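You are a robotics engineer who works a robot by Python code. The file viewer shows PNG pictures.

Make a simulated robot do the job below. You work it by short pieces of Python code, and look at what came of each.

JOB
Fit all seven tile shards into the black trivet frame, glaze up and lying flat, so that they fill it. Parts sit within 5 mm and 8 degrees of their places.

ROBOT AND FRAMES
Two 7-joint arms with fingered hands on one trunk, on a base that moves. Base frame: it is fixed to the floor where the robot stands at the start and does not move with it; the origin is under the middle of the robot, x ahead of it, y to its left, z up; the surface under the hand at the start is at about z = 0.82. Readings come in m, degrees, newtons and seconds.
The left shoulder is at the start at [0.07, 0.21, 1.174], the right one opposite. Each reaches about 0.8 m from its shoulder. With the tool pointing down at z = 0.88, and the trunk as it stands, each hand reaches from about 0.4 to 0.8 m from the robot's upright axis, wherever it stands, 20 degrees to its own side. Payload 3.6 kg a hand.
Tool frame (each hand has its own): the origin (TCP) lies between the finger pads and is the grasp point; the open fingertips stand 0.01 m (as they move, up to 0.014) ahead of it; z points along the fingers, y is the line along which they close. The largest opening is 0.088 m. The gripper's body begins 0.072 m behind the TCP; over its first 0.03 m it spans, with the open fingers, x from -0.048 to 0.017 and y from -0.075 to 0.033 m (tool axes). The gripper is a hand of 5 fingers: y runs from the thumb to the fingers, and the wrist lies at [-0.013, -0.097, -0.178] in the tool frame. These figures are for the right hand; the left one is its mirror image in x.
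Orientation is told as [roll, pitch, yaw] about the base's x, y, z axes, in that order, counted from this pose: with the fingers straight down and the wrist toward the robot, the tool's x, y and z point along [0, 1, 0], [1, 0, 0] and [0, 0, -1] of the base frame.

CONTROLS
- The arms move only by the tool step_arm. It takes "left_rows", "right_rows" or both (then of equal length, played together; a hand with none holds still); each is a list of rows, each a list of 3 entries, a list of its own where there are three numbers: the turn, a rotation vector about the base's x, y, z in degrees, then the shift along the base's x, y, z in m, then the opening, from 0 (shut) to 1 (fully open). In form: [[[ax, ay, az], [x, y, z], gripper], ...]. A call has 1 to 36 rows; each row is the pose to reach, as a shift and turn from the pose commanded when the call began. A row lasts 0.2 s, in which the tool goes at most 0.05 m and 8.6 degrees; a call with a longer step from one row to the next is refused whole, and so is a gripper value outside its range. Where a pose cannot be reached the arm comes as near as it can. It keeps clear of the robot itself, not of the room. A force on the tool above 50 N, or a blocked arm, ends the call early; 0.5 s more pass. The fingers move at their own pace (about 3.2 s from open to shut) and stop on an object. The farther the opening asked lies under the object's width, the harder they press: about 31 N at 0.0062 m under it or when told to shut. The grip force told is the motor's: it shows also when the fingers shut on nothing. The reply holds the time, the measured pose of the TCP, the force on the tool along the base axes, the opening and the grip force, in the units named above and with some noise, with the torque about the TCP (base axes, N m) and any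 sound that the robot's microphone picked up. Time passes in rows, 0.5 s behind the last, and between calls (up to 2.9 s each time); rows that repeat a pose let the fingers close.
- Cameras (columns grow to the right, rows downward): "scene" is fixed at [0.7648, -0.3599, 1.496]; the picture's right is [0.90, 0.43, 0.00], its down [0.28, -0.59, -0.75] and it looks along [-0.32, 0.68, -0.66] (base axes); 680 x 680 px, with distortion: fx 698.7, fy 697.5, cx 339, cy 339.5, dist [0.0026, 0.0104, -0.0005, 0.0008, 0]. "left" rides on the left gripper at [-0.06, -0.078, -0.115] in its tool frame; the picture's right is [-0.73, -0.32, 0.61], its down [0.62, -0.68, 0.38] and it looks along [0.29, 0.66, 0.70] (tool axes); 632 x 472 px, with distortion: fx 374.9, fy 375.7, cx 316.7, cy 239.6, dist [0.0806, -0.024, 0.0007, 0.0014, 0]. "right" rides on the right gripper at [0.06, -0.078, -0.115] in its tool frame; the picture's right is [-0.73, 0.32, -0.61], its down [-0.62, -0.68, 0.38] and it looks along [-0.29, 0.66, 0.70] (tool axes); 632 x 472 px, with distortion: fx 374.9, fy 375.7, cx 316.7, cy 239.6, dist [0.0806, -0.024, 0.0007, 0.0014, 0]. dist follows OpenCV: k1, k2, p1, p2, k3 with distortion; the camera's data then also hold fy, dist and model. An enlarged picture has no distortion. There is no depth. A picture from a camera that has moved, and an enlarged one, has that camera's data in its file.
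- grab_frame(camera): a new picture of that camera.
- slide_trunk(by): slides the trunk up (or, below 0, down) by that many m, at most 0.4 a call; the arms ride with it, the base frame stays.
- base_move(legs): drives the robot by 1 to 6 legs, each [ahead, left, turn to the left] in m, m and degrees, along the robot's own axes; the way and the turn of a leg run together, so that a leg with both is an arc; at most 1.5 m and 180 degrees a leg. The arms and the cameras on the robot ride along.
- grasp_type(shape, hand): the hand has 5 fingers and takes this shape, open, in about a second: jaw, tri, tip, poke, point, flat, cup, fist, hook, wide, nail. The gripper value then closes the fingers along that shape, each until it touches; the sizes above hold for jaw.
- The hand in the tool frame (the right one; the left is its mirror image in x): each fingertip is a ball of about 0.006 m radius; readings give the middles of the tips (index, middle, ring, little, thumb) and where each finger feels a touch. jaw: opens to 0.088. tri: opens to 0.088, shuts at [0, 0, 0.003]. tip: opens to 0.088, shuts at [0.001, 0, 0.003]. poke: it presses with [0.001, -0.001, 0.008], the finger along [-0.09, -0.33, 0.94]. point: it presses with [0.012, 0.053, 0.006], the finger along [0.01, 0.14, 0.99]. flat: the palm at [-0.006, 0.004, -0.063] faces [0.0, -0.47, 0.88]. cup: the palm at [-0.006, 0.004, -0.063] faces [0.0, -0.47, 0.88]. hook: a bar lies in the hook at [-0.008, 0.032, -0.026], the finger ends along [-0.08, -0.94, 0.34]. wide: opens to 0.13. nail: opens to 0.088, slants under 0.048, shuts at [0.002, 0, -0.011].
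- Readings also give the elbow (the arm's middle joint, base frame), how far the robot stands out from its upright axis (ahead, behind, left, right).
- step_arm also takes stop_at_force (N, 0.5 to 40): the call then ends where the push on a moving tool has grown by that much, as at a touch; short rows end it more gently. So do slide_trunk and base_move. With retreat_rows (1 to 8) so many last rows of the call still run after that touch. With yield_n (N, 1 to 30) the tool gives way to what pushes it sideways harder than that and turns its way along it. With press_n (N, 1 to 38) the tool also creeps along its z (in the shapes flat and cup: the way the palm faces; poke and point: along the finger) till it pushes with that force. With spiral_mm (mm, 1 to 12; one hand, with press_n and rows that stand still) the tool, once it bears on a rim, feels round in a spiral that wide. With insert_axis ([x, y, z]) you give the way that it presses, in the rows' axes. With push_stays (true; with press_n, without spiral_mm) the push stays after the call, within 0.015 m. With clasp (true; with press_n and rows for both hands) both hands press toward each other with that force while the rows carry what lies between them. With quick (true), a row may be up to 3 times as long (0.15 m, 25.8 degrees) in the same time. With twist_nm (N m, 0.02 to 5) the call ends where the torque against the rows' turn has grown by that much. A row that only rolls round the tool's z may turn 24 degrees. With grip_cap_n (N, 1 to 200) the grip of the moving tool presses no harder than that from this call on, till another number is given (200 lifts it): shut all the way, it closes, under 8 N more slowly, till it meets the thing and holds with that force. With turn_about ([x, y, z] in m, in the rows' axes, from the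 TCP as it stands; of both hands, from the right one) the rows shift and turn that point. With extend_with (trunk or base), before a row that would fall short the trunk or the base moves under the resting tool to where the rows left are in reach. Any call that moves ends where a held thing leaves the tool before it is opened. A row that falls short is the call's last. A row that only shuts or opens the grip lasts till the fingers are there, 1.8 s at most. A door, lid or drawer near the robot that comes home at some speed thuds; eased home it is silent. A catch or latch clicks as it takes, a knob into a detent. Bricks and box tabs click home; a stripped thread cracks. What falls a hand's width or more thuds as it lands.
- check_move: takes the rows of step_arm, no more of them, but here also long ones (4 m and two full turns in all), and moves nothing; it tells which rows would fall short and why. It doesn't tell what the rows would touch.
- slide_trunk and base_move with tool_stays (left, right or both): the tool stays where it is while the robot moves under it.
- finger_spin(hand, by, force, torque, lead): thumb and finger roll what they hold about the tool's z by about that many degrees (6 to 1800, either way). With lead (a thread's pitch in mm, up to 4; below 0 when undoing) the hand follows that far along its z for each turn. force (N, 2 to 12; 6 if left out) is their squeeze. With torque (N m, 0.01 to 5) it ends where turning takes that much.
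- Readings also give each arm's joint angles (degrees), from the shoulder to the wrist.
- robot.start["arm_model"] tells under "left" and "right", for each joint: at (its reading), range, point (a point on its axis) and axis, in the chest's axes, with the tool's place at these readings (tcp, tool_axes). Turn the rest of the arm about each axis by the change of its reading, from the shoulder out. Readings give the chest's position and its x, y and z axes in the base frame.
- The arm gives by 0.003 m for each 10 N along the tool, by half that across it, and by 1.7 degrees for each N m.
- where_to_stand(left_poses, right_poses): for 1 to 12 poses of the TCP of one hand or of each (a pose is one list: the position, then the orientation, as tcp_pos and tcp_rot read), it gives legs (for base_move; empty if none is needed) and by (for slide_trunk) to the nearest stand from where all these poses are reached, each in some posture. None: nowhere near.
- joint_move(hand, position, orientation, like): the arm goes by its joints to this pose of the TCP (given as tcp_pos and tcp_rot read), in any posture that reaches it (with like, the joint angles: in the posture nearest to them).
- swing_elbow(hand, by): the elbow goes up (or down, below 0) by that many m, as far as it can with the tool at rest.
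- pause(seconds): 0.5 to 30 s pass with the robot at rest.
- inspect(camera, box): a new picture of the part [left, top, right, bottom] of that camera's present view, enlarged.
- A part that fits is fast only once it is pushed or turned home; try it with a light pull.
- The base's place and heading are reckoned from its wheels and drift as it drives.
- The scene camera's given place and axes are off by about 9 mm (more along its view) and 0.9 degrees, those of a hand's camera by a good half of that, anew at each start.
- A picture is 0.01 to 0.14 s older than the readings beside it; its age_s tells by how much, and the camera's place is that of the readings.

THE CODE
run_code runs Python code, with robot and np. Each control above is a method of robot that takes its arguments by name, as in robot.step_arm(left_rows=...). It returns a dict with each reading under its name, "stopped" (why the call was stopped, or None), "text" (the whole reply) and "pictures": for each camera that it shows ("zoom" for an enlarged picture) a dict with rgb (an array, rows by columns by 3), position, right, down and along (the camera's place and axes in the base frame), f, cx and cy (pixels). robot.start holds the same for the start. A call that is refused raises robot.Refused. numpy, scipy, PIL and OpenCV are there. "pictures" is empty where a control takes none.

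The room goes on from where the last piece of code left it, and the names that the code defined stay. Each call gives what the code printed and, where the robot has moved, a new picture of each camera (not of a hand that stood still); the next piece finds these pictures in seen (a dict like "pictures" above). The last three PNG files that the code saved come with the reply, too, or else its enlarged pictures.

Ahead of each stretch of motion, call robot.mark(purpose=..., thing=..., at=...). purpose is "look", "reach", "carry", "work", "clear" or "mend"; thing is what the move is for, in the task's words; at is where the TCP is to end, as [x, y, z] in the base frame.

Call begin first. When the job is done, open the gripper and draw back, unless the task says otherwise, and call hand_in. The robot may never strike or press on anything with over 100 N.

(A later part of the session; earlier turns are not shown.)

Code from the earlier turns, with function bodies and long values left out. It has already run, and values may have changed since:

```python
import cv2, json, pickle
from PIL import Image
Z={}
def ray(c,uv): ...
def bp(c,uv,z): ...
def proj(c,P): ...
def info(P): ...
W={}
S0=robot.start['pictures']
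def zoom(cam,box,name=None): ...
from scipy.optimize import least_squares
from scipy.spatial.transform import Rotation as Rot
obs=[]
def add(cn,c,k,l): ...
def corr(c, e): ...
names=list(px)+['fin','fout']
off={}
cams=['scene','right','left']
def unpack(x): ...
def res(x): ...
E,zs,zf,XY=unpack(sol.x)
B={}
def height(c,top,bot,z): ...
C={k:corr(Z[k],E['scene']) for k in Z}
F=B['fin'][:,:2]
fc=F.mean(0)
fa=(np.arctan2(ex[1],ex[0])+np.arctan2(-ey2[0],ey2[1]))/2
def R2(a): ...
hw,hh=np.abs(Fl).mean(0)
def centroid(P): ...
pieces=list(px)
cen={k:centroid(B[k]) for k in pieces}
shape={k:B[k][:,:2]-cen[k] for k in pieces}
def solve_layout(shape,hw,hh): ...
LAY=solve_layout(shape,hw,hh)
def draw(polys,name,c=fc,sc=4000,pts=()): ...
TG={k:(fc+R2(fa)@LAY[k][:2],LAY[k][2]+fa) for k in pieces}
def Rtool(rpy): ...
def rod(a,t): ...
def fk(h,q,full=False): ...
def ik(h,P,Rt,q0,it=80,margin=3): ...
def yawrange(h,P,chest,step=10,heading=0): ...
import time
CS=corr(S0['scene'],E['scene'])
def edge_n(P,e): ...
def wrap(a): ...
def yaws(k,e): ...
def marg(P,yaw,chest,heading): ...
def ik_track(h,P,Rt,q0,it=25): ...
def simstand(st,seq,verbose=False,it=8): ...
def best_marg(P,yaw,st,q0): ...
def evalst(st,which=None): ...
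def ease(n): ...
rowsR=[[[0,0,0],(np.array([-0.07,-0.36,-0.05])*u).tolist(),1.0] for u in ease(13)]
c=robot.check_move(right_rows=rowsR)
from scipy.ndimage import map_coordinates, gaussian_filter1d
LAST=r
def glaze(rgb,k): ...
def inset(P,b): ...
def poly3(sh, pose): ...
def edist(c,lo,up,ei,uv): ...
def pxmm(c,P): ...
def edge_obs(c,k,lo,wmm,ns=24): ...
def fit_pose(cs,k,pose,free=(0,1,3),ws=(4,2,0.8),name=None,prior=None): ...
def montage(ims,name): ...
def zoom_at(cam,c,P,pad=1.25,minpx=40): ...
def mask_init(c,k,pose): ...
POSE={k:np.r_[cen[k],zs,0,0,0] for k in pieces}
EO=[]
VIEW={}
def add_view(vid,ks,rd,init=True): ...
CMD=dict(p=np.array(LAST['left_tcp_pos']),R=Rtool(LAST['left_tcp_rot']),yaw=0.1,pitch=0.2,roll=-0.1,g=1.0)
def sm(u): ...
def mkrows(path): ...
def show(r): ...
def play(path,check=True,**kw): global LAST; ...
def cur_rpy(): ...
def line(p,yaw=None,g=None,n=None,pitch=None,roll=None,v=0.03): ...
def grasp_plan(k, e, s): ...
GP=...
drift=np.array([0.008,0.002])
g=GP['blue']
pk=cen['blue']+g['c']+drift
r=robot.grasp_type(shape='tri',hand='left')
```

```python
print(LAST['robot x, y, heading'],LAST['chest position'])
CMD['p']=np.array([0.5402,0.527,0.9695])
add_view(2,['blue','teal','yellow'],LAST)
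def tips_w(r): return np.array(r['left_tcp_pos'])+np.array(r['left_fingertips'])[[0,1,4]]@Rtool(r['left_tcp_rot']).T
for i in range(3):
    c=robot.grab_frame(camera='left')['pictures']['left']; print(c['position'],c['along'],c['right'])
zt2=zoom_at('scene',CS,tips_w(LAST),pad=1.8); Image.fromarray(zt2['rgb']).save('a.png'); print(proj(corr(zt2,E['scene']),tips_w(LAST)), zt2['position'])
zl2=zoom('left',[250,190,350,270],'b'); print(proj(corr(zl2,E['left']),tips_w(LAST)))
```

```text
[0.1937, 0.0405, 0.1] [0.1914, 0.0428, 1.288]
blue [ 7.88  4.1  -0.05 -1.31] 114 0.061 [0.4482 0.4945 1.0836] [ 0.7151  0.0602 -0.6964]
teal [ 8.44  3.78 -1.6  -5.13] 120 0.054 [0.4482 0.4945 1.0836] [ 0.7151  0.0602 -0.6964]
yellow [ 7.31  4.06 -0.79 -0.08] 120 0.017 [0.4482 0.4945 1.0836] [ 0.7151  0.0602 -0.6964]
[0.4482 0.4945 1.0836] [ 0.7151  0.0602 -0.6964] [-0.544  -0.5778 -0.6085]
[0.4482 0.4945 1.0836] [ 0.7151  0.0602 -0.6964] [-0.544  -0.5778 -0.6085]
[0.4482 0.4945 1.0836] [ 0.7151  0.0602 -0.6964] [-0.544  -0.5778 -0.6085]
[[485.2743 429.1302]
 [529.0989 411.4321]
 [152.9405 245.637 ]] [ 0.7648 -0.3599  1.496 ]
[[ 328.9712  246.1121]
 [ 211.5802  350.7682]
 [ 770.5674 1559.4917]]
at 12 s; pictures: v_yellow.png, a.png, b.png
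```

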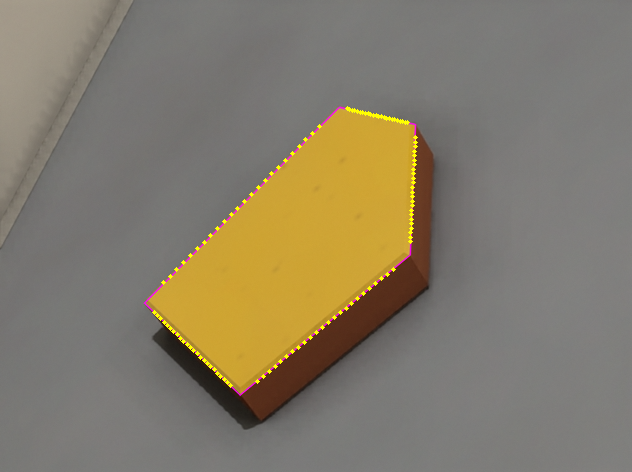

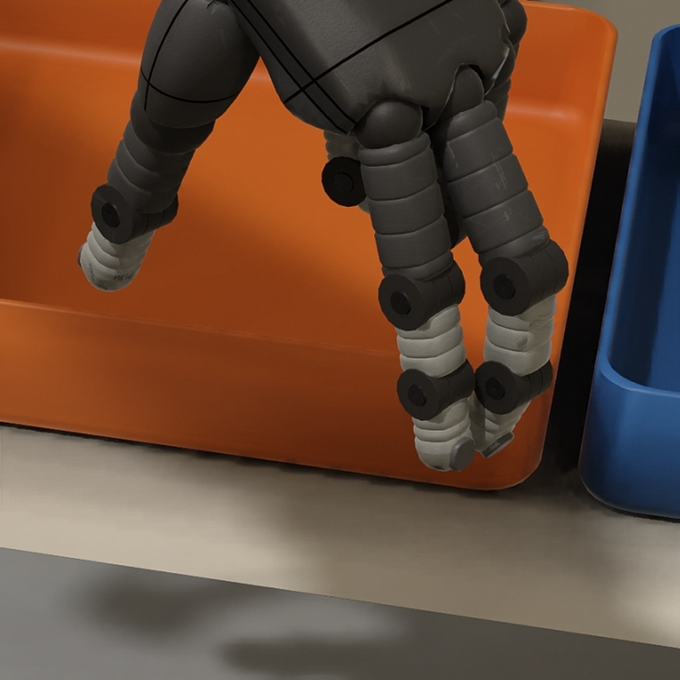

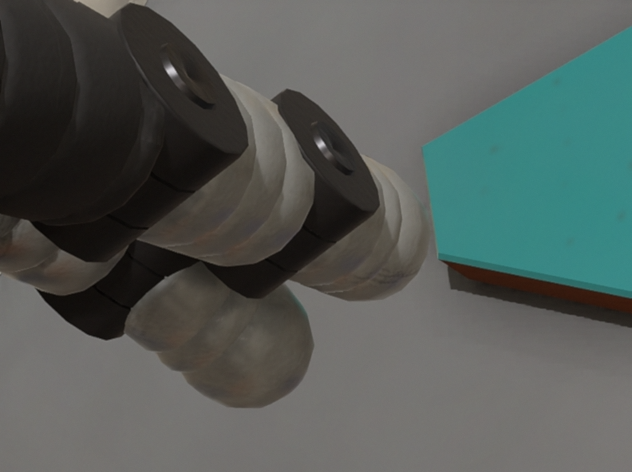

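```python
TO=[] # fingertip observations: cam, view, camdict, world point, uv, sigma mm
tw=tips_w(LAST)
TO+=[('scene',2,zt2,tw[0],(443,444),.8),('scene',2,zt2,tw[2],(108,264),.8),('left',2,zl2,tw[0],(362,232),.6),('left',2,zl2,tw[1],(245,340),.6)]
def compress(ei,uv):
    EI=[];UV=[]
    for e in np.unique(ei):
        P=uv[ei==e]
        if len(P)<10: continue
        vx,vy,x0,y0=cv2.fitLine(P.astype(np.float32),cv2.DIST_L1,0,.01,.01).ravel(); d=np.array([vx,vy]); n=np.array([-vy,vx]); o=np.array([x0,y0])
        P=P[np.abs((P-o)@n)<1.0]
        if len(P)<10: continue
        o=P.mean(0); d=np.linalg.svd(P-o)[2][0]; t=(P-o)@d
        EI+=[e,e];UV+=[o+d*t.min(),o+d*t.max()]
    return np.array(EI,int),np.array(UV).reshape(-1,2)
def moved(c,t,rv,about):
    R=Rot.from_rotvec(rv).as_matrix(); d=dict(c); d['position']=R@(np.array(c['position'])-about)+about+t
    for a in('right','down','along'): d[a]=R@c[a]
    return d
CO=[(cn,0,c,k,i,uv) for cn,c,k,i,uv in obs if not(cn=='scene' and k in pieces)]
ZOBS=[]
def BA():
    global E,zs,zf,B,cen,shape,POSE,CS,F,fc,fa,hw,hh,LAY,TG,DR,VN
    vids=sorted(VIEW); nv=len(vids); EOc=[(cn,v,c,k,*compress(ei,uv)) for cn,v,c,k,ei,uv in EO]; EOc=[e for e in EOc if len(e[4])]
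    def up(x):
        return {c:x[6*i:6*i+6] for i,c in enumerate(cams)},x[18],x[19],x[20:23],{v:x[23+6*i:29+6*i] for i,v in enumerate(vids)},x[23+6*nv:].reshape(-1,2)
    def rs(x,parts=False):
        E,zs,zf,dr,VN,XY=up(x); cache={}
        def cam(cn,v,c):
            if id(c) not in cache:
                d=corr(c,E[cn])
                if cn=='scene' or v==0: d=moved(d,np.r_[dr[:2],0],[0,0,dr[2]],np.array([.19,.04,0]))
                else: d=moved(d,VN[v][:3],VN[v][3:],np.array(VIEW[v]['left_tcp_pos']))
                cache[id(c)]=d
            return cache[id(c)]
        P3={k:poly3(XY[off[k]:off[k]+len(W[k])],np.array([0,0,zs,0,0,0])) for k in pieces}
        r1=[edist(cam(cn,v,c),*P3[k],ei,uv)/pxmm(cam(cn,v,c),P3[k][0].mean(0))/0.12 for cn,v,c,k,ei,uv in EOc]
        r2=[(proj(cam(cn,v,c),np.r_[XY[off[k]+i],zf if k[0]=='f' else zs])[0]-uv)/(1.0 if k[0]=='f' else 2) for cn,v,c,k,i,uv in CO]
        r3=[(proj(cam(cn,v,c),P+VN[v][:3])[0]-uv)/pxmm(cam(cn,v,c),P)/s for cn,v,c,P,uv,s in TO]
        r4=[np.r_[E[cn][:3]/np.array([.005,.005,.008]),E[cn][3:]/np.radians(.55)]/(1 if cn=='scene' else .55) for cn in cams]
        r4+=[dr/np.array([.01,.01,.01]),[(zf-zs-.0027)/.0004]]+[[(zs-z)/s] for z,s in ZOBS]
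        r5=[VN[v]/np.r_[[.0004]*3,[np.radians(.07)]*3]/(4 if v==1 else 1) for v in vids]
        if parts: return r1,r2,r3,r4,r5
        return np.concatenate(r1+r2+r3+r4+r5)
    x0=np.r_[np.concatenate([E[c] for c in cams]),zs,zf,DR,np.concatenate([VN.get(v,np.zeros(6)) for v in vids]),np.concatenate([B[k][:,:2] for k in names]).ravel()]
    s=least_squares(rs,x0,x_scale=.001,loss='soft_l1',f_scale=1.5,max_nfev=30)
    E,zs,zf,DR,VN,XY=up(s.x); sd=np.sqrt(np.diag(np.linalg.inv(s.jac.T@s.jac)))
    pr=rs(s.x,True); print('rms',[round(float(np.sqrt(np.mean(np.concatenate(p)**2))),2) for p in pr],'zs',round(zs,4),'+-',round(sd[18]*1e3,2),'drift',DR*1e3,'xy sd',sd[-2:]*1e3)
    print('tips res',np.round(pr[2],1).tolist())
    for c in cams: print(c,E[c][:3]*1000,np.degrees(E[c][3:]))
    B={k:np.c_[XY[off[k]:off[k]+len(W[k])],np.full(len(W[k]),zf if k[0]=='f' else zs)] for k in names}
    cen={k:centroid(B[k]) for k in pieces}; shape={k:B[k][:,:2]-cen[k] for k in pieces}
    for k in pieces:
        if k not in DONE: POSE[k]=np.r_[cen[k],zs,0,0,0]
    CS=scam(S0['scene'])
    F=B['fin'][:,:2]; fc=F.mean(0); ex=F[1]-F[0]+F[2]-F[3]; ey2=F[0]-F[3]+F[1]-F[2]
    fa=(np.arctan2(ex[1],ex[0])+np.arctan2(-ey2[0],ey2[1]))/2; hw,hh=np.abs((F-fc)@R2(fa)).mean(0); print('frame',fc,np.degrees(fa),hw*2,hh*2)
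    LAY=solve_layout(shape,hw,hh); TG={k:(fc+R2(fa)@LAY[k][:2],LAY[k][2]+fa) for k in pieces}
def scam(c): return moved(corr(c,E['scene']),np.r_[DR[:2],0],[0,0,DR[2]],np.array([.19,.04,0]))
DR=np.array([0.008,0.004,0]); VN={}; DONE=set()
for k in names: B[k][:,:2]+=DR[:2]
t=time.time(); BA(); print(time.time()-t, cen)
```

```text
rms [0.92, 0.45, 0.61, 0.83, 0.4] zs 0.8437 +- 0.96 drift [ 6.276   5.5008 -3.1692] xy sd [1.143  1.0358]
tips res [[-0.4, -0.3], [1.2, -0.9], [0.2, 0.4], [0.4, -0.4]]
scene [  0.0432   0.9015 -10.2259] [-0.461  -0.2699 -0.6028]
right [-1.8622 -0.169  -4.6158] [-0.0598  0.2783 -0.391 ]
left [-2.6608 -1.3429 -7.6459] [ 0.291  -0.0808  0.3448]
frame [0.5371 0.3615] 10.989470661111907 0.11541806594423931 0.15145315721335273
gaps [1.3078 0.563 ] rms 0.051971911601011944 0.1513416531452623
5.311846494674683 {'red': array([0.5271, 0.1254]), 'green': array([0.6962, 0.0653]), 'white': array([0.8216, 0.0765]), 'blue': array([0.557, 0.543]), 'teal': array([0.6822, 0.4776]), 'yellow': array([0.7492, 0.3358]), 'orange': array([0.7401, 0.2101])}
at 12 s; pictures: none, as the robot has not moved
```

```python
GP['blue']=grasp_plan('blue',2,0.0135)
def pickxy(k): return POSE[k][:2]+R2(POSE[k][3])@GP[k]['c'], GP[k]['yaw']+np.degrees(POSE[k][3])
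pk,yw=pickxy('blue')
play(line(np.r_[pk,0.862],yaw=yw,g=0.88,n=7))
add_view(3,['blue'],LAST,init=False)
zt=zoom_at('scene',CS,tips_w(LAST),pad=1.8); Image.fromarray(zt['rgb']).save('a.png'); print(proj(scam(zt),tips_w(LAST)))
cl=corr(robot.grab_frame(camera='left')['pictures']['left'],E['left']); print(proj(cl,tips_w(LAST)))
```

```text
blue fingers e 2 room 4.5 11.5 thumb e 4 room 15.9 23.6 width 64.9 COM off -4.8 -1.2
stop None | t 13.9 pos [0.5554, 0.5388, 0.8631] rot [0.2, -0.1, -24.3] F [-0.1, 0.2, 0.6] w 0.0762 gf 0.1
  cmd [0.5561 0.5381 0.862 ] -24.4 q [71.0, 89.2, -121.0, 89.2, 159.9, -15.3, -88.9] chest z 1.288
  tips [[-6.8, 45.1, 3.3], [6.8, 44.6, 3.8], [21.1, -6.3, -46.5], [30.6, -7.4, -51.9], [-0.6, -44.4, 2.4]]
   left joints allow a turn about the tool's z of [130.0, -10.0]
blue [-1.6  -0.48  0.03  0.66] 77 0.018 [0.4591 0.5148 0.9766] [ 0.7192 -0.0048 -0.6948]
[[478.7932 455.1967]
 [525.7115 428.0155]
 [149.9328 225.6341]]
[[306.0037 234.3226]
 [287.7638 252.5078]
 [374.1064 423.9724]]
at 14 s; pictures: scene, left, v_blue.png, a.png
```

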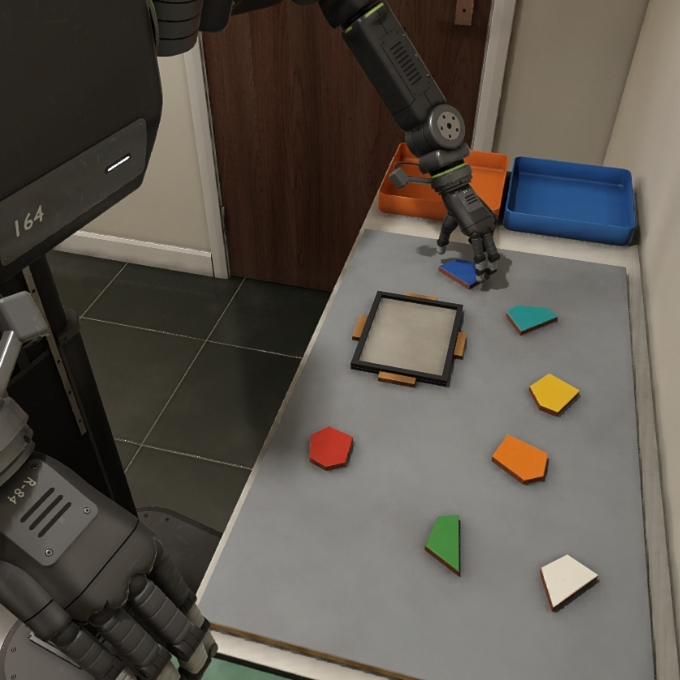

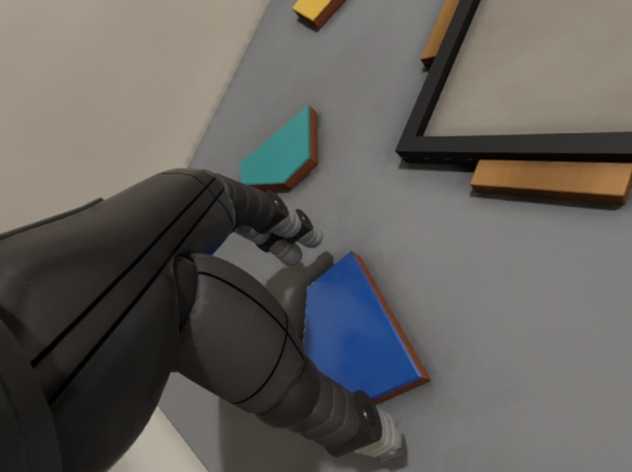

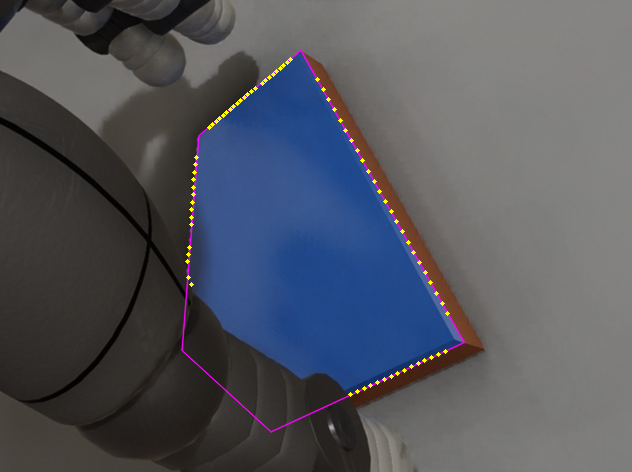

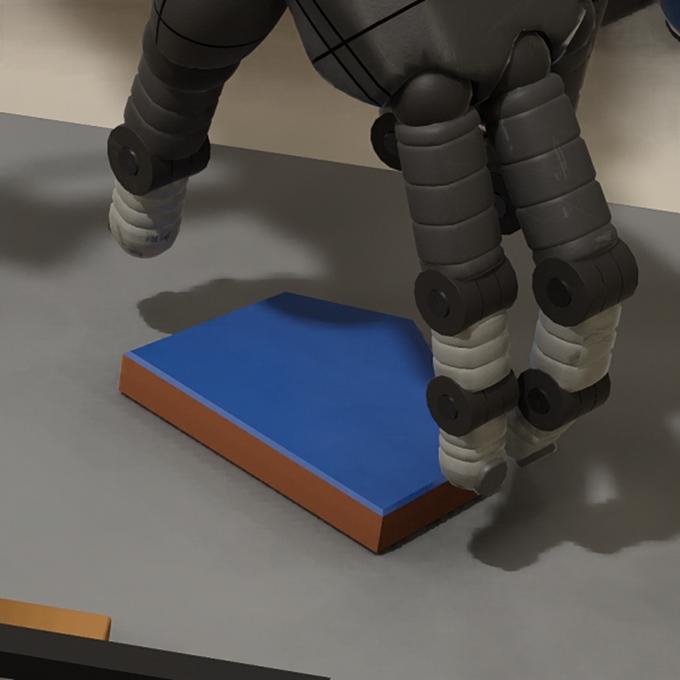

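```python
tw=tips_w(LAST); TO+=[('scene',3,zt,tw[0],(470,462),1.0),('scene',3,zt,tw[2],(144,224),1.0)]
add_view(3,['teal'],LAST,init=False)
BA()
pk,yw=pickxy('blue'); print(pk,yw)
def placexy(k): return TG[k][0]+R2(TG[k][1])@GP[k]['c'], GP[k]['yaw']+np.degrees(TG[k][1])
def carry(p,yaw,zmid,g=None,n=None,pitch=None,roll=None,up=4,dn=4,v=0.03):
    p=np.array(p,float); p0=CMD['p']; a=cur_rpy(); b=np.array([a[0] if roll is None else roll,a[1] if pitch is None else pitch,yaw]); g=CMD['g'] if g is None else g
    m=int(np.ceil(max(np.linalg.norm((p-p0)[:2])/v,abs(b[2]-a[2])/5.6,5))) if n is None else n
    lead=2 if up else 0; N=m+lead+1; out=[]
    for i in range(1,N+1):
        u=sm((i-lead)/m); z=p0[2]+(zmid-p0[2])*(sm(i/up) if up else 1)+(p[2]-zmid)*sm((i-(N-dn))/dn)
        out.append((np.r_[p0[:2]+(p-p0)[:2]*u,z],a+(b-a)*u,g if i>lead else CMD['g']))
    return out
pl,yl=placexy('blue')
print(robot.check_move(left_rows=mkrows(carry(np.r_[pl,0.856],yl,0.885)))['text'])
path=line(np.r_[pk,0.849],yaw=yw,n=4)+[(np.r_[pk,z],[0,0,yw],0.88) for z in np.arange(0.8483,0.8405,-0.0007)]
r=play(path,stop_at_force=2.0)
print(r['text'])
```

```text
teal [-2.22 -0.45  0.28 -0.79] 120 0.032 [0.4591 0.5148 0.9766] [ 0.7192 -0.0048 -0.6948]
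rms [0.89, 0.45, 1.17, 0.82, 0.68] zs 0.8436 +- 0.66 drift [ 5.5348  6.0191 -4.0736] xy sd [1.1388 0.8561]
tips res [[-1.0, -0.5], [0.5, -1.1], [1.0, 0.2], [1.1, -0.5], [2.5, -1.3], [1.9, 0.3]]
scene [ 0.0409  1.6308 -9.3389] [-0.4297 -0.2573 -0.6082]
right [-1.9604 -0.3468 -4.1553] [-0.0755  0.2677 -0.3916]
left [-3.4467 -1.2162 -7.1563] [0.3044 0.011  0.333 ]
frame [0.5368 0.3617] 10.932152072683463 0.11532617268368103 0.15145871715226397
gaps [1.3601 0.5249] rms 0.04943366796336462 0.12135252759247332
[0.556  0.5382] -24.436070078460222
every row is in reach
left fingertips at the last pose, as now bent (base frame): [[0.456, 0.412, 0.855], [0.459, 0.399, 0.855], [0.512, 0.395, 0.904], [0.514, 0.385, 0.91], [0.546, 0.423, 0.856]]
stop stopped in row 15 (left hand): the force on the tool changed by as much as was asked; the commanded pose now lies on the row's line, as far along as the tool got | t 17.4 pos [0.5562, 0.5374, 0.8444] rot [0.2, -0.1, -24.3] F [-0.4, -0.3, 0.2] w 0.0761 gf 0.0
  cmd [0.5562 0.5374 0.8444] -24.4 q [39.6, 86.6, -91.0, 86.2, 165.0, -15.1, -94.4] chest z 1.288
  tips [[-6.8, 45.1, 3.3], [6.8, 44.6, 3.8], [21.1, -6.3, -46.5], [30.6, -7.4, -51.9], [-0.6, -44.4, 2.4]]
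   left joints allow a turn about the tool's z of [130.0, -10.0]
   stopped in row 15 (left hand) the force on the tool changed by as much as was asked; the commanded pose now lies on the row's line, as far along as the tool got
time: 17.4
left_tcp_pos: [0.5562, 0.5374, 0.8444]
left_tcp_rot: [0.2, -0.1, -24.3]
left_contact_force: [-0.4, -0.3, 0.2]
left_wrist_torque: [0.01, -0.01, 0.01]
left_grip_width: 0.0761
left_grip_force: 0.0
left_shape: tri
left_fingertips: [[-0.0068, 0.0451, 0.0033], [0.0068, 0.0446, 0.0038], [0.0211, -0.0063, -0.0465], [0.0306, -0.0074, -0.0519], [-0.0006, -0.0444, 0.0024]]
left_joint angles: [39.6, 86.6, -91.0, 86.2, 165.0, -15.1, -94.4]
left_elbow: [0.2891, 0.5579, 1.2501]
right_tcp_pos: [0.5888, -0.2476, 1.1294]
right_tcp_rot: [-0.2, 0.1, 0.1]
right_contact_force: [0.1, -0.7, 0.9]
right_wrist_torque: [0.01, 0.01, 0.02]
right_grip_width: 0.0877
right_grip_force: 0.1
right_shape: jaw
right_fingertips: [[0.0051, 0.0494, 0.0028], [-0.0088, 0.05, 0.0034], [-0.0235, 0.0499, 0.0003], [-0.0353, 0.0479, -0.0156], [0.0004, -0.0499, 0.001]]
right_joint angles: [131.1, 89.4, -126.1, 142.3, -116.3, 71.1, -122.7]
right_elbow: [0.2906, -0.476, 1.2935]
left joints allow a turn about the tool's z of: [130.0, -10.0]
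trunk travel left (down, up): [-0.824, 0.116]
robot x, y, heading: [0.1937, 0.0405, 0.1]
stands out: [0.463, 0.267, 0.598, 0.582]
chest position: [0.1918, 0.0429, 1.288]
chest axes: [[1.0, 0.0008, -0.0014], [-0.0008, 1.0, -0.0005], [0.0014, 0.0005, 1.0]]
stopped in row 15 (left hand): the force on the tool changed by as much as was asked; the commanded pose now lies on the row's line, as far along as the tool got
at 17 s; pictures: scene, left, v_teal.png
```

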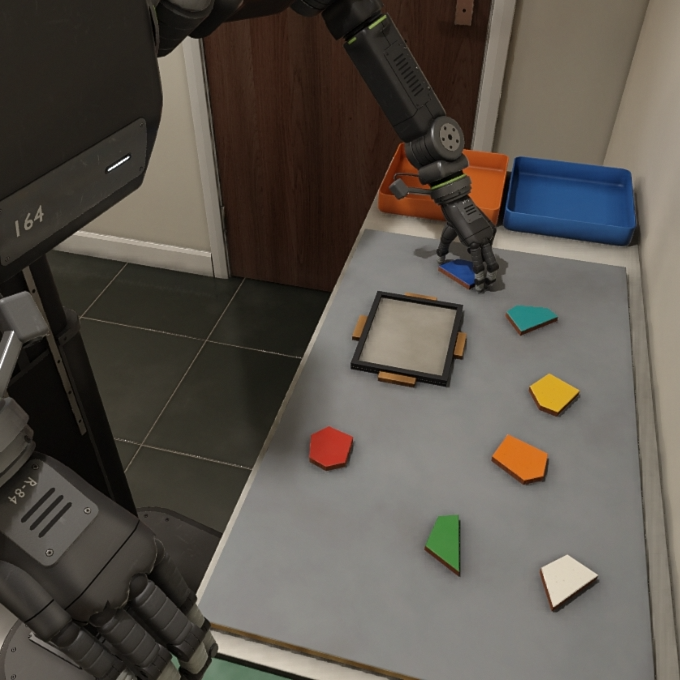

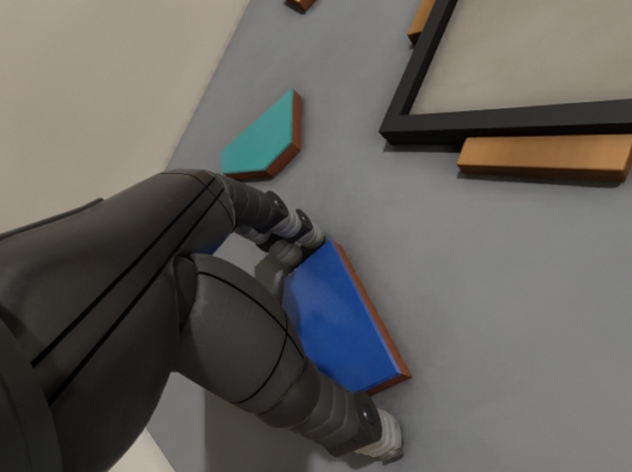

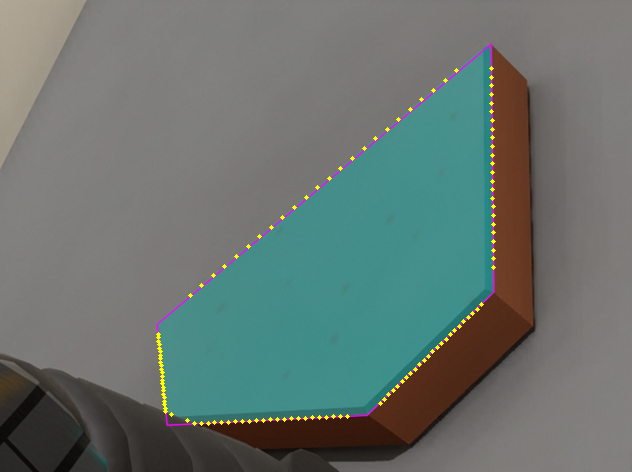

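```python
add_view(4,['teal','blue'],LAST,init=False)
p=np.r_[pk,0.8453]
r=play([(p,[0,0,yw],0.6)]*5,check=False,grip_cap_n=8)
def look(k,pose,free=(0,1,2,3,4,5),name='look',ws=(4,2,.8),pad=1.5):
    c0=corr(robot.grab_frame(camera='left')['pictures']['left'],E['left']); P=poly3(shape[k],pose)[0]
    global ZL,ZS
    ZS=zoom_at('scene',CS,P,pad=pad); ZL=zoom_at('left',c0,P,pad=pad)
    cs=[scam(ZS)]+([corr(ZL,E['left'])] if ZL is not None else [])
    p,O,m=fit_pose(cs,k,pose,free=free,name=name,ws=ws)
    print(k,'both',fmt(p),[len(o[0]) for o in O],round(m,3))
    for c,o,nm in zip(cs,O,('scene','left')):
        if len(o[0])>20:
            p1,O1,m=fit_pose([c],k,p,ws=(2,.8)); print('  ',nm,fmt(p1),np.bincount(O1[0][0],minlength=len(shape[k])),round(m,3))
    return p
def fmt(p): return f'{(p[:3]*1000).round(1)} yaw {np.degrees(p[3]):.2f} tilt {np.degrees(p[4:]).round(1)}'
HP=look('blue',POSE['blue'])
```

```text
teal [-0.74  0.86 -0.43  1.8 ] 120 0.022 [0.4607 0.5155 0.9582] [ 0.719  -0.0065 -0.6949]
blue [-0.54  0.73 -0.33  1.06] 63 0.011 [0.4607 0.5155 0.9582] [ 0.719  -0.0065 -0.6949]
stop None | t 18.9 pos [0.5563, 0.5374, 0.8447] rot [0.2, -0.1, -24.3] F [0.8, -0.1, 0.3] w 0.0632 gf 7.9
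  cmd [0.556  0.5382 0.8453] -24.4 q [39.7, 86.6, -91.0, 86.2, 164.8, -15.1, -94.3] chest z 1.288
  tips [[-7.0, 37.1, 4.1], [7.4, 36.7, 3.2], [21.4, -5.7, -51.7], [29.6, -7.0, -57.0], [0.7, -36.4, 3.5]]
   left_mean force [-0.09, 0.03, 0.3]
   left_touch [[-0.0073, 0.0333, 0.0039], [0.0087, 0.0343, 0.0045], None, None, [-0.0013, -0.032, 0.0028]]
   right_mean force [0.14, -0.04, -0.03]
   left joints allow a turn about the tool's z of [130.0, -10.0]
blue both [556.8 543.6 843. ] yaw 0.10 tilt [-0.  -0.2] [76, 62] 0.065
   scene [557.  543.7 843. ] yaw -0.11 tilt [-0.  -0.2] [24  0  4 24 22] 0.008
   left [556.7 543.6 843. ] yaw 0.08 tilt [-0.  -0.2] [ 0  7 24 24  7] 0.018
at 19 s; pictures: scene, left, v_teal.png, v_blue.png, look.png
```

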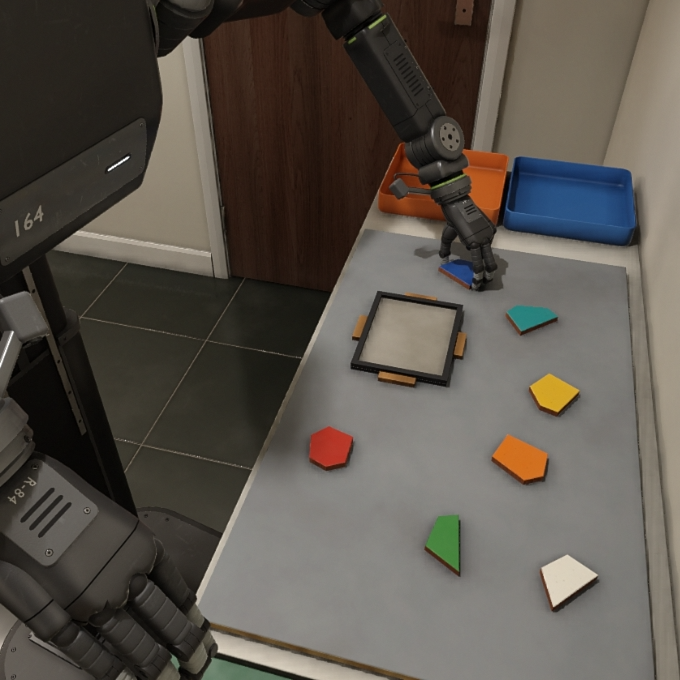

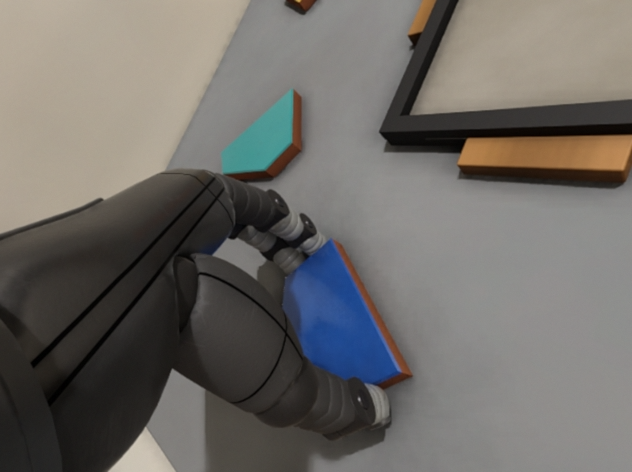

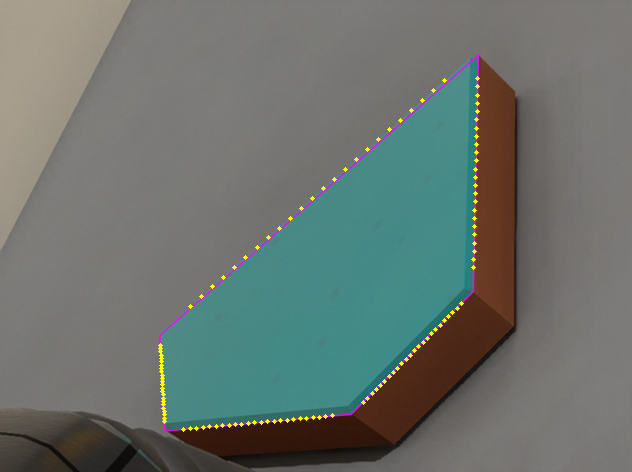

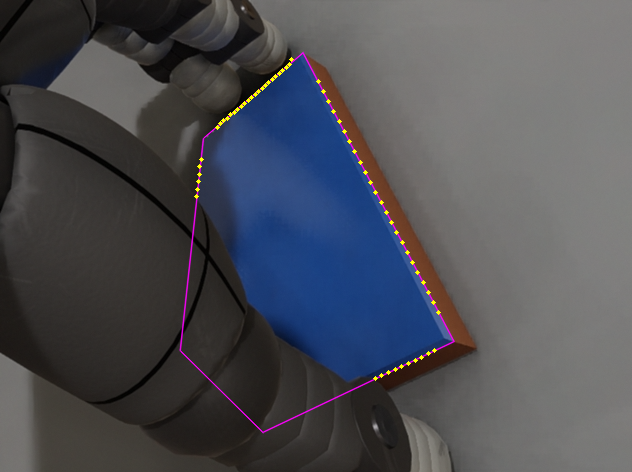

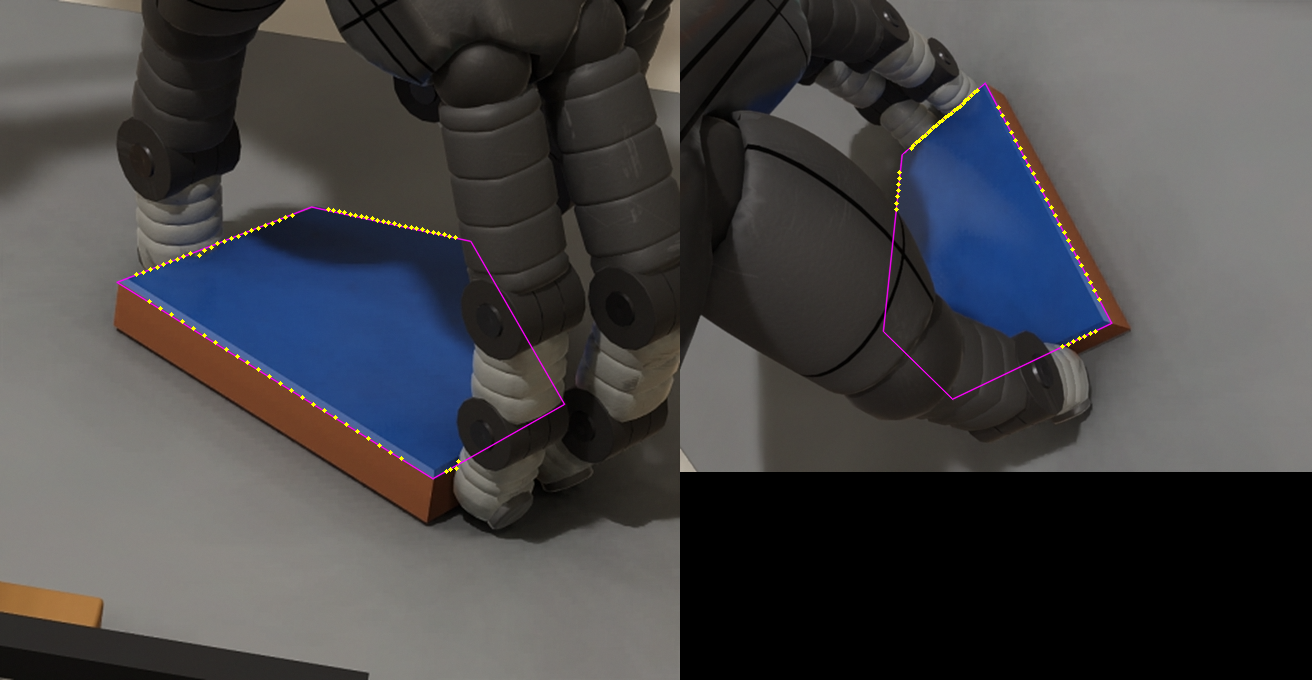

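```python
def toolT(r): return np.array(r['left_tcp_pos']),Rtool(r['left_tcp_rot'])
def poseR(p): return Rot.from_rotvec([p[4],p[5],0]).as_matrix()@rod([0,0,1.],p[3])
def toPose(t,R,yawref=0):
    z=R[:,2]; ax=np.cross([0,0,1],z); s=np.linalg.norm(ax); rv=ax/s*np.arcsin(s) if s>1e-9 else np.zeros(3)
    Rz=Rot.from_rotvec(-rv).as_matrix()@R; y=np.arctan2(Rz[1,0],Rz[0,0]); y=yawref+(y-yawref+np.pi)%(2*np.pi)-np.pi
    return np.r_[t,y,rv[:2]]
def sethold(p):
    global HOLD
    t,R=toolT(LAST); HOLD=(R.T@(p[:3]-t),R.T@poseR(p)); print('in hand',(HOLD[0]*1e3).round(1),np.degrees(HOLD[1][:2,2]).round(1),np.degrees(np.arctan2(HOLD[1][1,0],HOLD[1][0,0])).round(1))
def heldpose():
    t,R=toolT(LAST); return toPose(t+R@HOLD[0],R@HOLD[1])
def aim(p,txy,tyaw):
    # commanded xy and yaw that bring the held shard from pose p to the target
    dy=(tyaw-p[3]+np.pi)%(2*np.pi)-np.pi
    t=np.array(LAST['left_tcp_pos'])[:2]
    return txy+R2(dy)@(t-p[:2])+(CMD['p'][:2]-t if abs(dy)<.1 and np.linalg.norm(txy-p[:2])<.02 else 0), CMD['yaw']+np.degrees(dy)
sethold(HP)
k='blue'; bias=R2(fa)@np.array([0.0007,-0.0007])
pl,yl=aim(HP,TG[k][0]+bias,TG[k][1]); print(pl,yl)
robot.mark(purpose='carry',thing='blue tile shard',at=[float(pl[0]),float(pl[1]),0.856])
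r=play(carry(np.r_[pl,0.863],yl,0.885,dn=6))
if r: HP=look(k,heldpose(),pad=1.7); sethold(HP); print('target',TG[k][0],np.degrees(TG[k][1]))
```

```text
in hand [ 5.9 -2.1  1.7] [ 0.2 -0.1] 65.6
[0.5011 0.4148] -169.155022730321
stop stopped in row 6 (left hand): the held thing left the tool; the commanded pose is now the measured one | t 20.4 pos [0.5521, 0.533, 0.8854] rot [0.0, 0.0, -30.7] F [0.6, 0.5, -0.9] w 0.0538 gf 0.1
  cmd [0.5521 0.533  0.8854] -169.2 q [43.2, 91.7, -89.3, 91.1, 150.7, -21.3, -84.5] chest z 1.288
  tips [[-7.7, 32.1, 3.3], [6.3, 32.0, 3.5], [20.6, -6.2, -49.5], [30.4, -6.8, -54.0], [0.2, -32.5, 3.4]]
   left joints allow a turn about the tool's z of [130.0, -10.0]
   stopped in row 6 (left hand) the held thing left the tool; the commanded pose is now the measured one
blue both [551.9 540.  883.3] yaw -3.19 tilt [-0.4  0.1] [0, 5] 0.003
in hand [ 6.  -3.8  2.1] [ 0.4 -0.1] 62.5
target [0.5035 0.41  ] -144.62260236053828
at 20 s; pictures: scene, left, look.png
```

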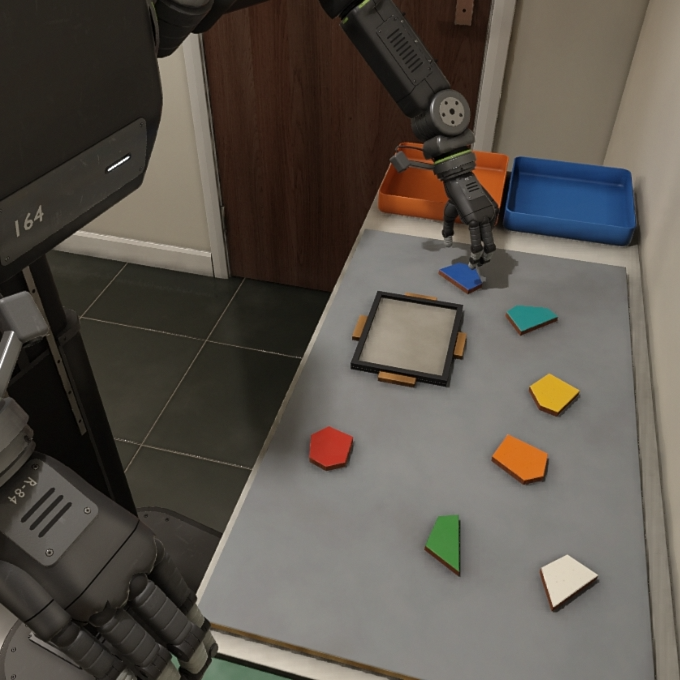

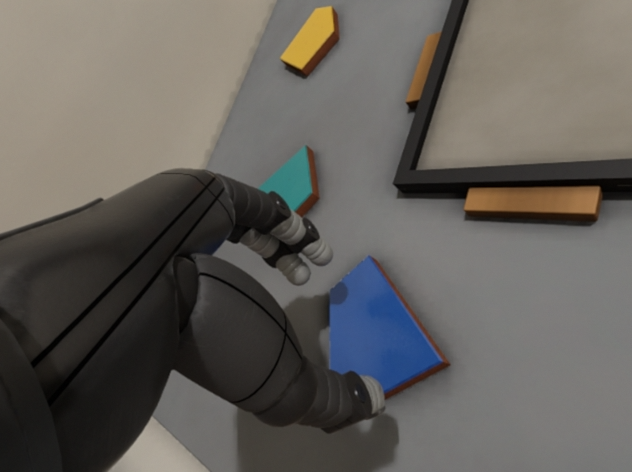

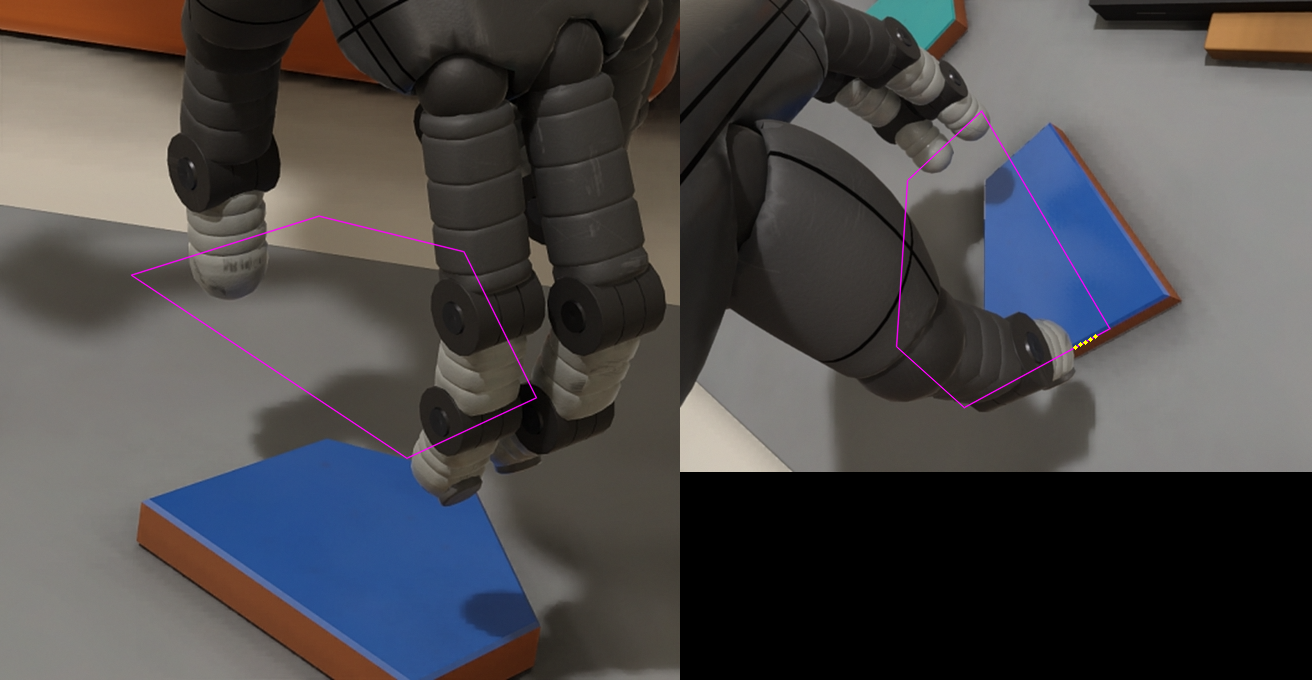

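```python
def resync():
    CMD.update(p=np.array(LAST['left_tcp_pos']),R=Rtool(LAST['left_tcp_rot']),roll=LAST['left_tcp_rot'][0],pitch=LAST['left_tcp_rot'][1],yaw=LAST['left_tcp_rot'][2])
resync(); print(LAST['text'][-600:])
def find(k,pose,name=None):
    z=zoom_at('scene',CS,poly3(shape[k],pose)[0],pad=2.0); c=scam(z); p0=mask_init(c,k,pose); best=None
    for d in (0,-6,6,-12,12):
        p=p0.copy(); p[3]+=np.radians(d); p,O,m=fit_pose([c],k,p)
        if best is None or len(O[0][0])>best[1]: best=(p,len(O[0][0]),m)
    if name: fit_pose([c],k,best[0],name=name)
    print(k,fmt(best[0]),best[1:]); return best[0]
old=POSE['blue'].copy(); POSE['blue']=find('blue',old,'a'); DONE.add('blue')
print('shift in tool axes',Rtool([0,0,-24.4]).T@(POSE['blue'][:3]-old[:3])*1e3)
zoom('left',[262,222,346,292],'b'); zoom('scene',[432,222,502,292],'c')
```

```text
0.0499, 0.0003], [-0.0353, 0.0479, -0.0156], [0.0004, -0.0499, 0.001]]
right_joint angles: [131.1, 89.4, -126.1, 142.3, -116.3, 71.1, -122.7]
right_elbow: [0.2906, -0.476, 1.2935]
left joints allow a turn about the tool's z of: [130.0, -10.0]
trunk travel left (down, up): [-0.824, 0.116]
robot x, y, heading: [0.1937, 0.0405, 0.1]
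stands out: [0.463, 0.267, 0.609, 0.582]
chest position: [0.1918, 0.0429, 1.288]
chest axes: [[1.0, 0.0008, -0.0014], [-0.0008, 1.0, -0.0005], [0.0014, 0.0005, 1.0]]
stopped in row 6 (left hand): the held thing left the tool; the commanded pose is now the measured one
blue [560.6 532.4 843.6] yaw -3.02 tilt [0. 0.] (110, np.float64(0.028676511883760705))
shift in tool axes [-8.2559  7.8373  0.    ]
at 20 s; pictures: a.png, b.png, c.png
```

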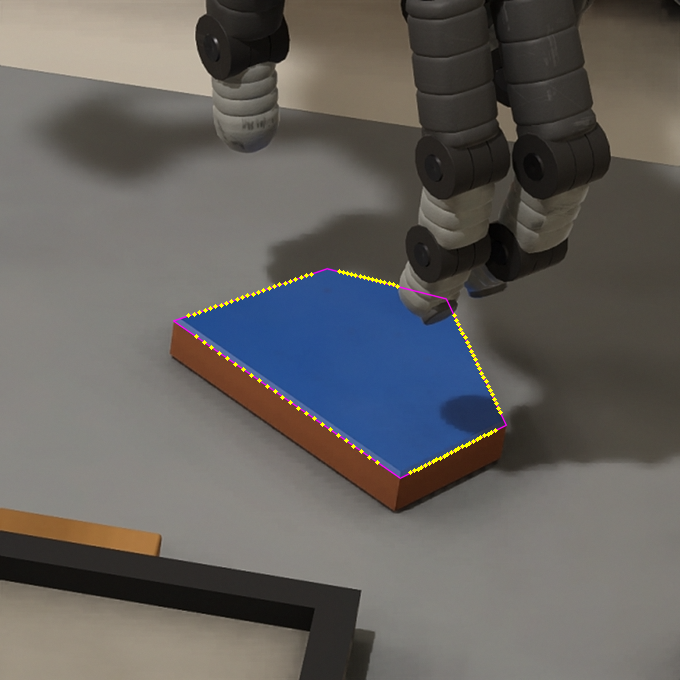

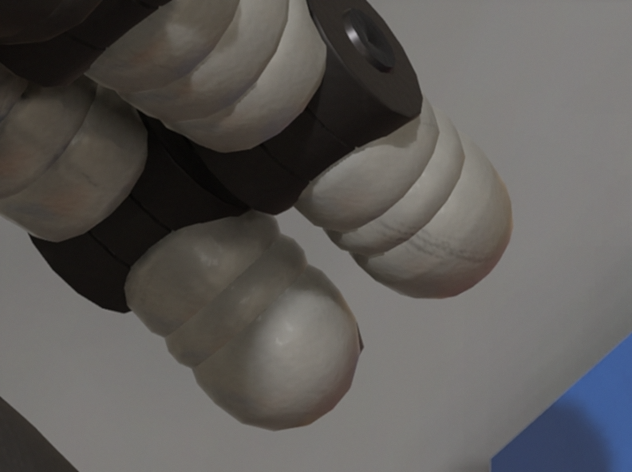

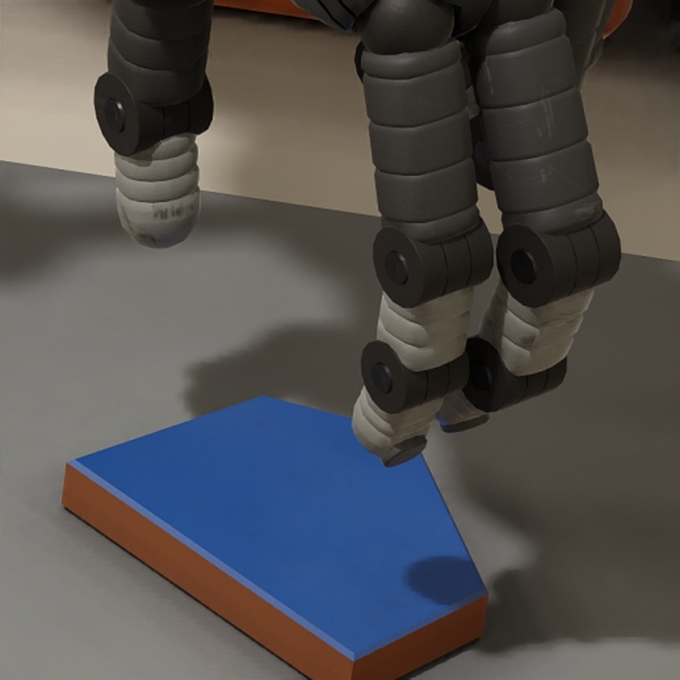

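```python
def play(path,check=True,**kw):
    global LAST
    rows=mkrows(path)
    if check:
        t=robot.check_move(left_rows=rows)['text']
        if 'every row is in reach' not in t: print('NOT MOVED:',t); return None
    r=robot.step_arm(left_rows=rows,**kw); LAST=r
    p,rpy,g=path[-1]
    CMD.update(p=np.array(p,float),R=Rtool(rpy),roll=rpy[0],pitch=rpy[1],yaw=rpy[2],g=g)
    if r['stopped']:
        if 'measured one' in r['stopped'] or np.linalg.norm(CMD['p'][:2]-r['left_tcp_pos'][:2])>.002 or abs(wrap(rpy[2]-r['left_tcp_rot'][2]))>1: resync()
        else: CMD['p'][2]=r['left_tcp_pos'][2]
    elif 'press_n' in kw: CMD['p'][2]=r['left_tcp_pos'][2]
    show(r); return r
GP['blue']=grasp_plan('blue',2,0.0125)
pk,yw=pickxy('blue'); pk=pk+[0,0.0005]
robot.mark(purpose='mend',thing='blue tile shard',at=[float(pk[0]),float(pk[1]),0.8445])
p0=CMD['p'].copy(); a=cur_rpy(); path=[]
for i in range(1,11):
    u=sm(i/5); path.append((np.r_[p0[:2]+(pk-p0[:2])*u,p0[2]+(0.8448-p0[2])*sm((i-1)/9)],a+(np.array([-0.1,0.1,yw])-a)*u,0.86))
r=play(path)
r=play([(CMD['p'],cur_rpy(),0.6)]*5,check=False,grip_cap_n=6,press_n=2)
HP=look('blue',POSE['blue'],name='a'); sethold(HP)
r=play(line(CMD['p']+[0,0,0.007],n=3),check=False)
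HP=look('blue',heldpose()); sethold(HP)
```

```text
blue fingers e 2 room 3.5 12.6 thumb e 4 room 17.1 22.4 width 64.7 COM off -3.7 -1.3
stop None | t 22.8 pos [0.561, 0.529, 0.8462] rot [0.0, 0.1, -27.8] F [-0.2, 0.0, 1.0] w 0.0781 gf 0.0
  cmd [0.56   0.529  0.8448] -27.6 q [38.9, 85.5, -88.9, 85.6, 159.4, -17.5, -91.4] chest z 1.288
  tips [[-7.5, 42.0, 3.8], [7.2, 44.0, 3.5], [21.0, -5.7, -47.4], [30.1, -6.9, -51.3], [0.7, -44.8, 2.3]]
   left_touch [None, [0.0114, 0.0447, 0.0107], None, None, None]
   left joints allow a turn about the tool's z of [130.0, -10.0]
stop None | t 25.3 pos [0.5612, 0.529, 0.846] rot [0.1, 0.0, -27.8] F [0.7, 0.1, 2.1] w 0.0649 gf 6.2
  cmd [0.56  0.529 0.846] -27.6 q [38.7, 85.5, -88.8, 85.5, 159.9, -17.4, -92.0] chest z 1.288
  tips [[-6.8, 34.7, 3.5], [7.4, 36.3, 2.8], [20.6, -4.0, -54.8], [30.7, -5.0, -60.2], [0.4, -37.8, 3.2]]
   left_mean force [0.55, 0.06, 1.9]
   left_touch [[-0.0075, 0.0313, 0.004], [0.0079, 0.0324, 0.0071], None, None, [-0.0002, -0.0331, 0.0022]]
   right_mean force [0.09, 0.11, 0.12]
   left joints allow a turn about the tool's z of [130.0, -10.0]
blue both [559.5 533.  843.4] yaw -2.89 tilt [-0.   0.1] [79, 64] 0.076
   scene [559.8 533.1 843.4] yaw -3.16 tilt [-0.   0.1] [24  0  6 24 24] 0.014
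   left [559.5 532.9 843.4] yaw -3.05 tilt [-0.   0.1] [ 0  7 23 24  9] 0.052
in hand [ 2.8 -3.3  2.6] [0.2 0.1] 65.1
stop None | t 26.2 pos [0.5605, 0.5284, 0.8503] rot [0.0, 0.1, -27.8] F [-0.6, 0.3, -0.6] w 0.0649 gf 6.1
  cmd [0.56  0.529 0.853] -27.6 q [39.5, 86.4, -89.0, 86.6, 157.4, -17.4, -89.3] chest z 1.288
  tips [[-6.8, 34.7, 3.5], [7.6, 35.4, 2.7], [20.6, -4.0, -54.8], [30.7, -5.0, -60.2], [0.4, -37.8, 3.2]]
   left_touch [[-0.0084, 0.0312, 0.004], [0.0073, 0.0301, 0.0028], None, None, [-0.0015, -0.0328, 0.0017]]
   left joints allow a turn about the tool's z of [130.0, -10.0]
blue both [558.4 532.6 848.9] yaw -3.11 tilt [-1.5 -0.2] [79, 66] 0.056
   scene [558.7 532.6 848.9] yaw -3.64 tilt [-1.5 -0.2] [24  0  7 24 24] 0.025
   left [558.4 532.6 848.9] yaw -2.98 tilt [-1.5 -0.2] [ 0  8 24 24  9] 0.033
in hand [ 2.8 -3.8  1.4] [ 1.3 -0.9] 65.3
at 26 s; pictures: scene, left, a.png, look.png
```

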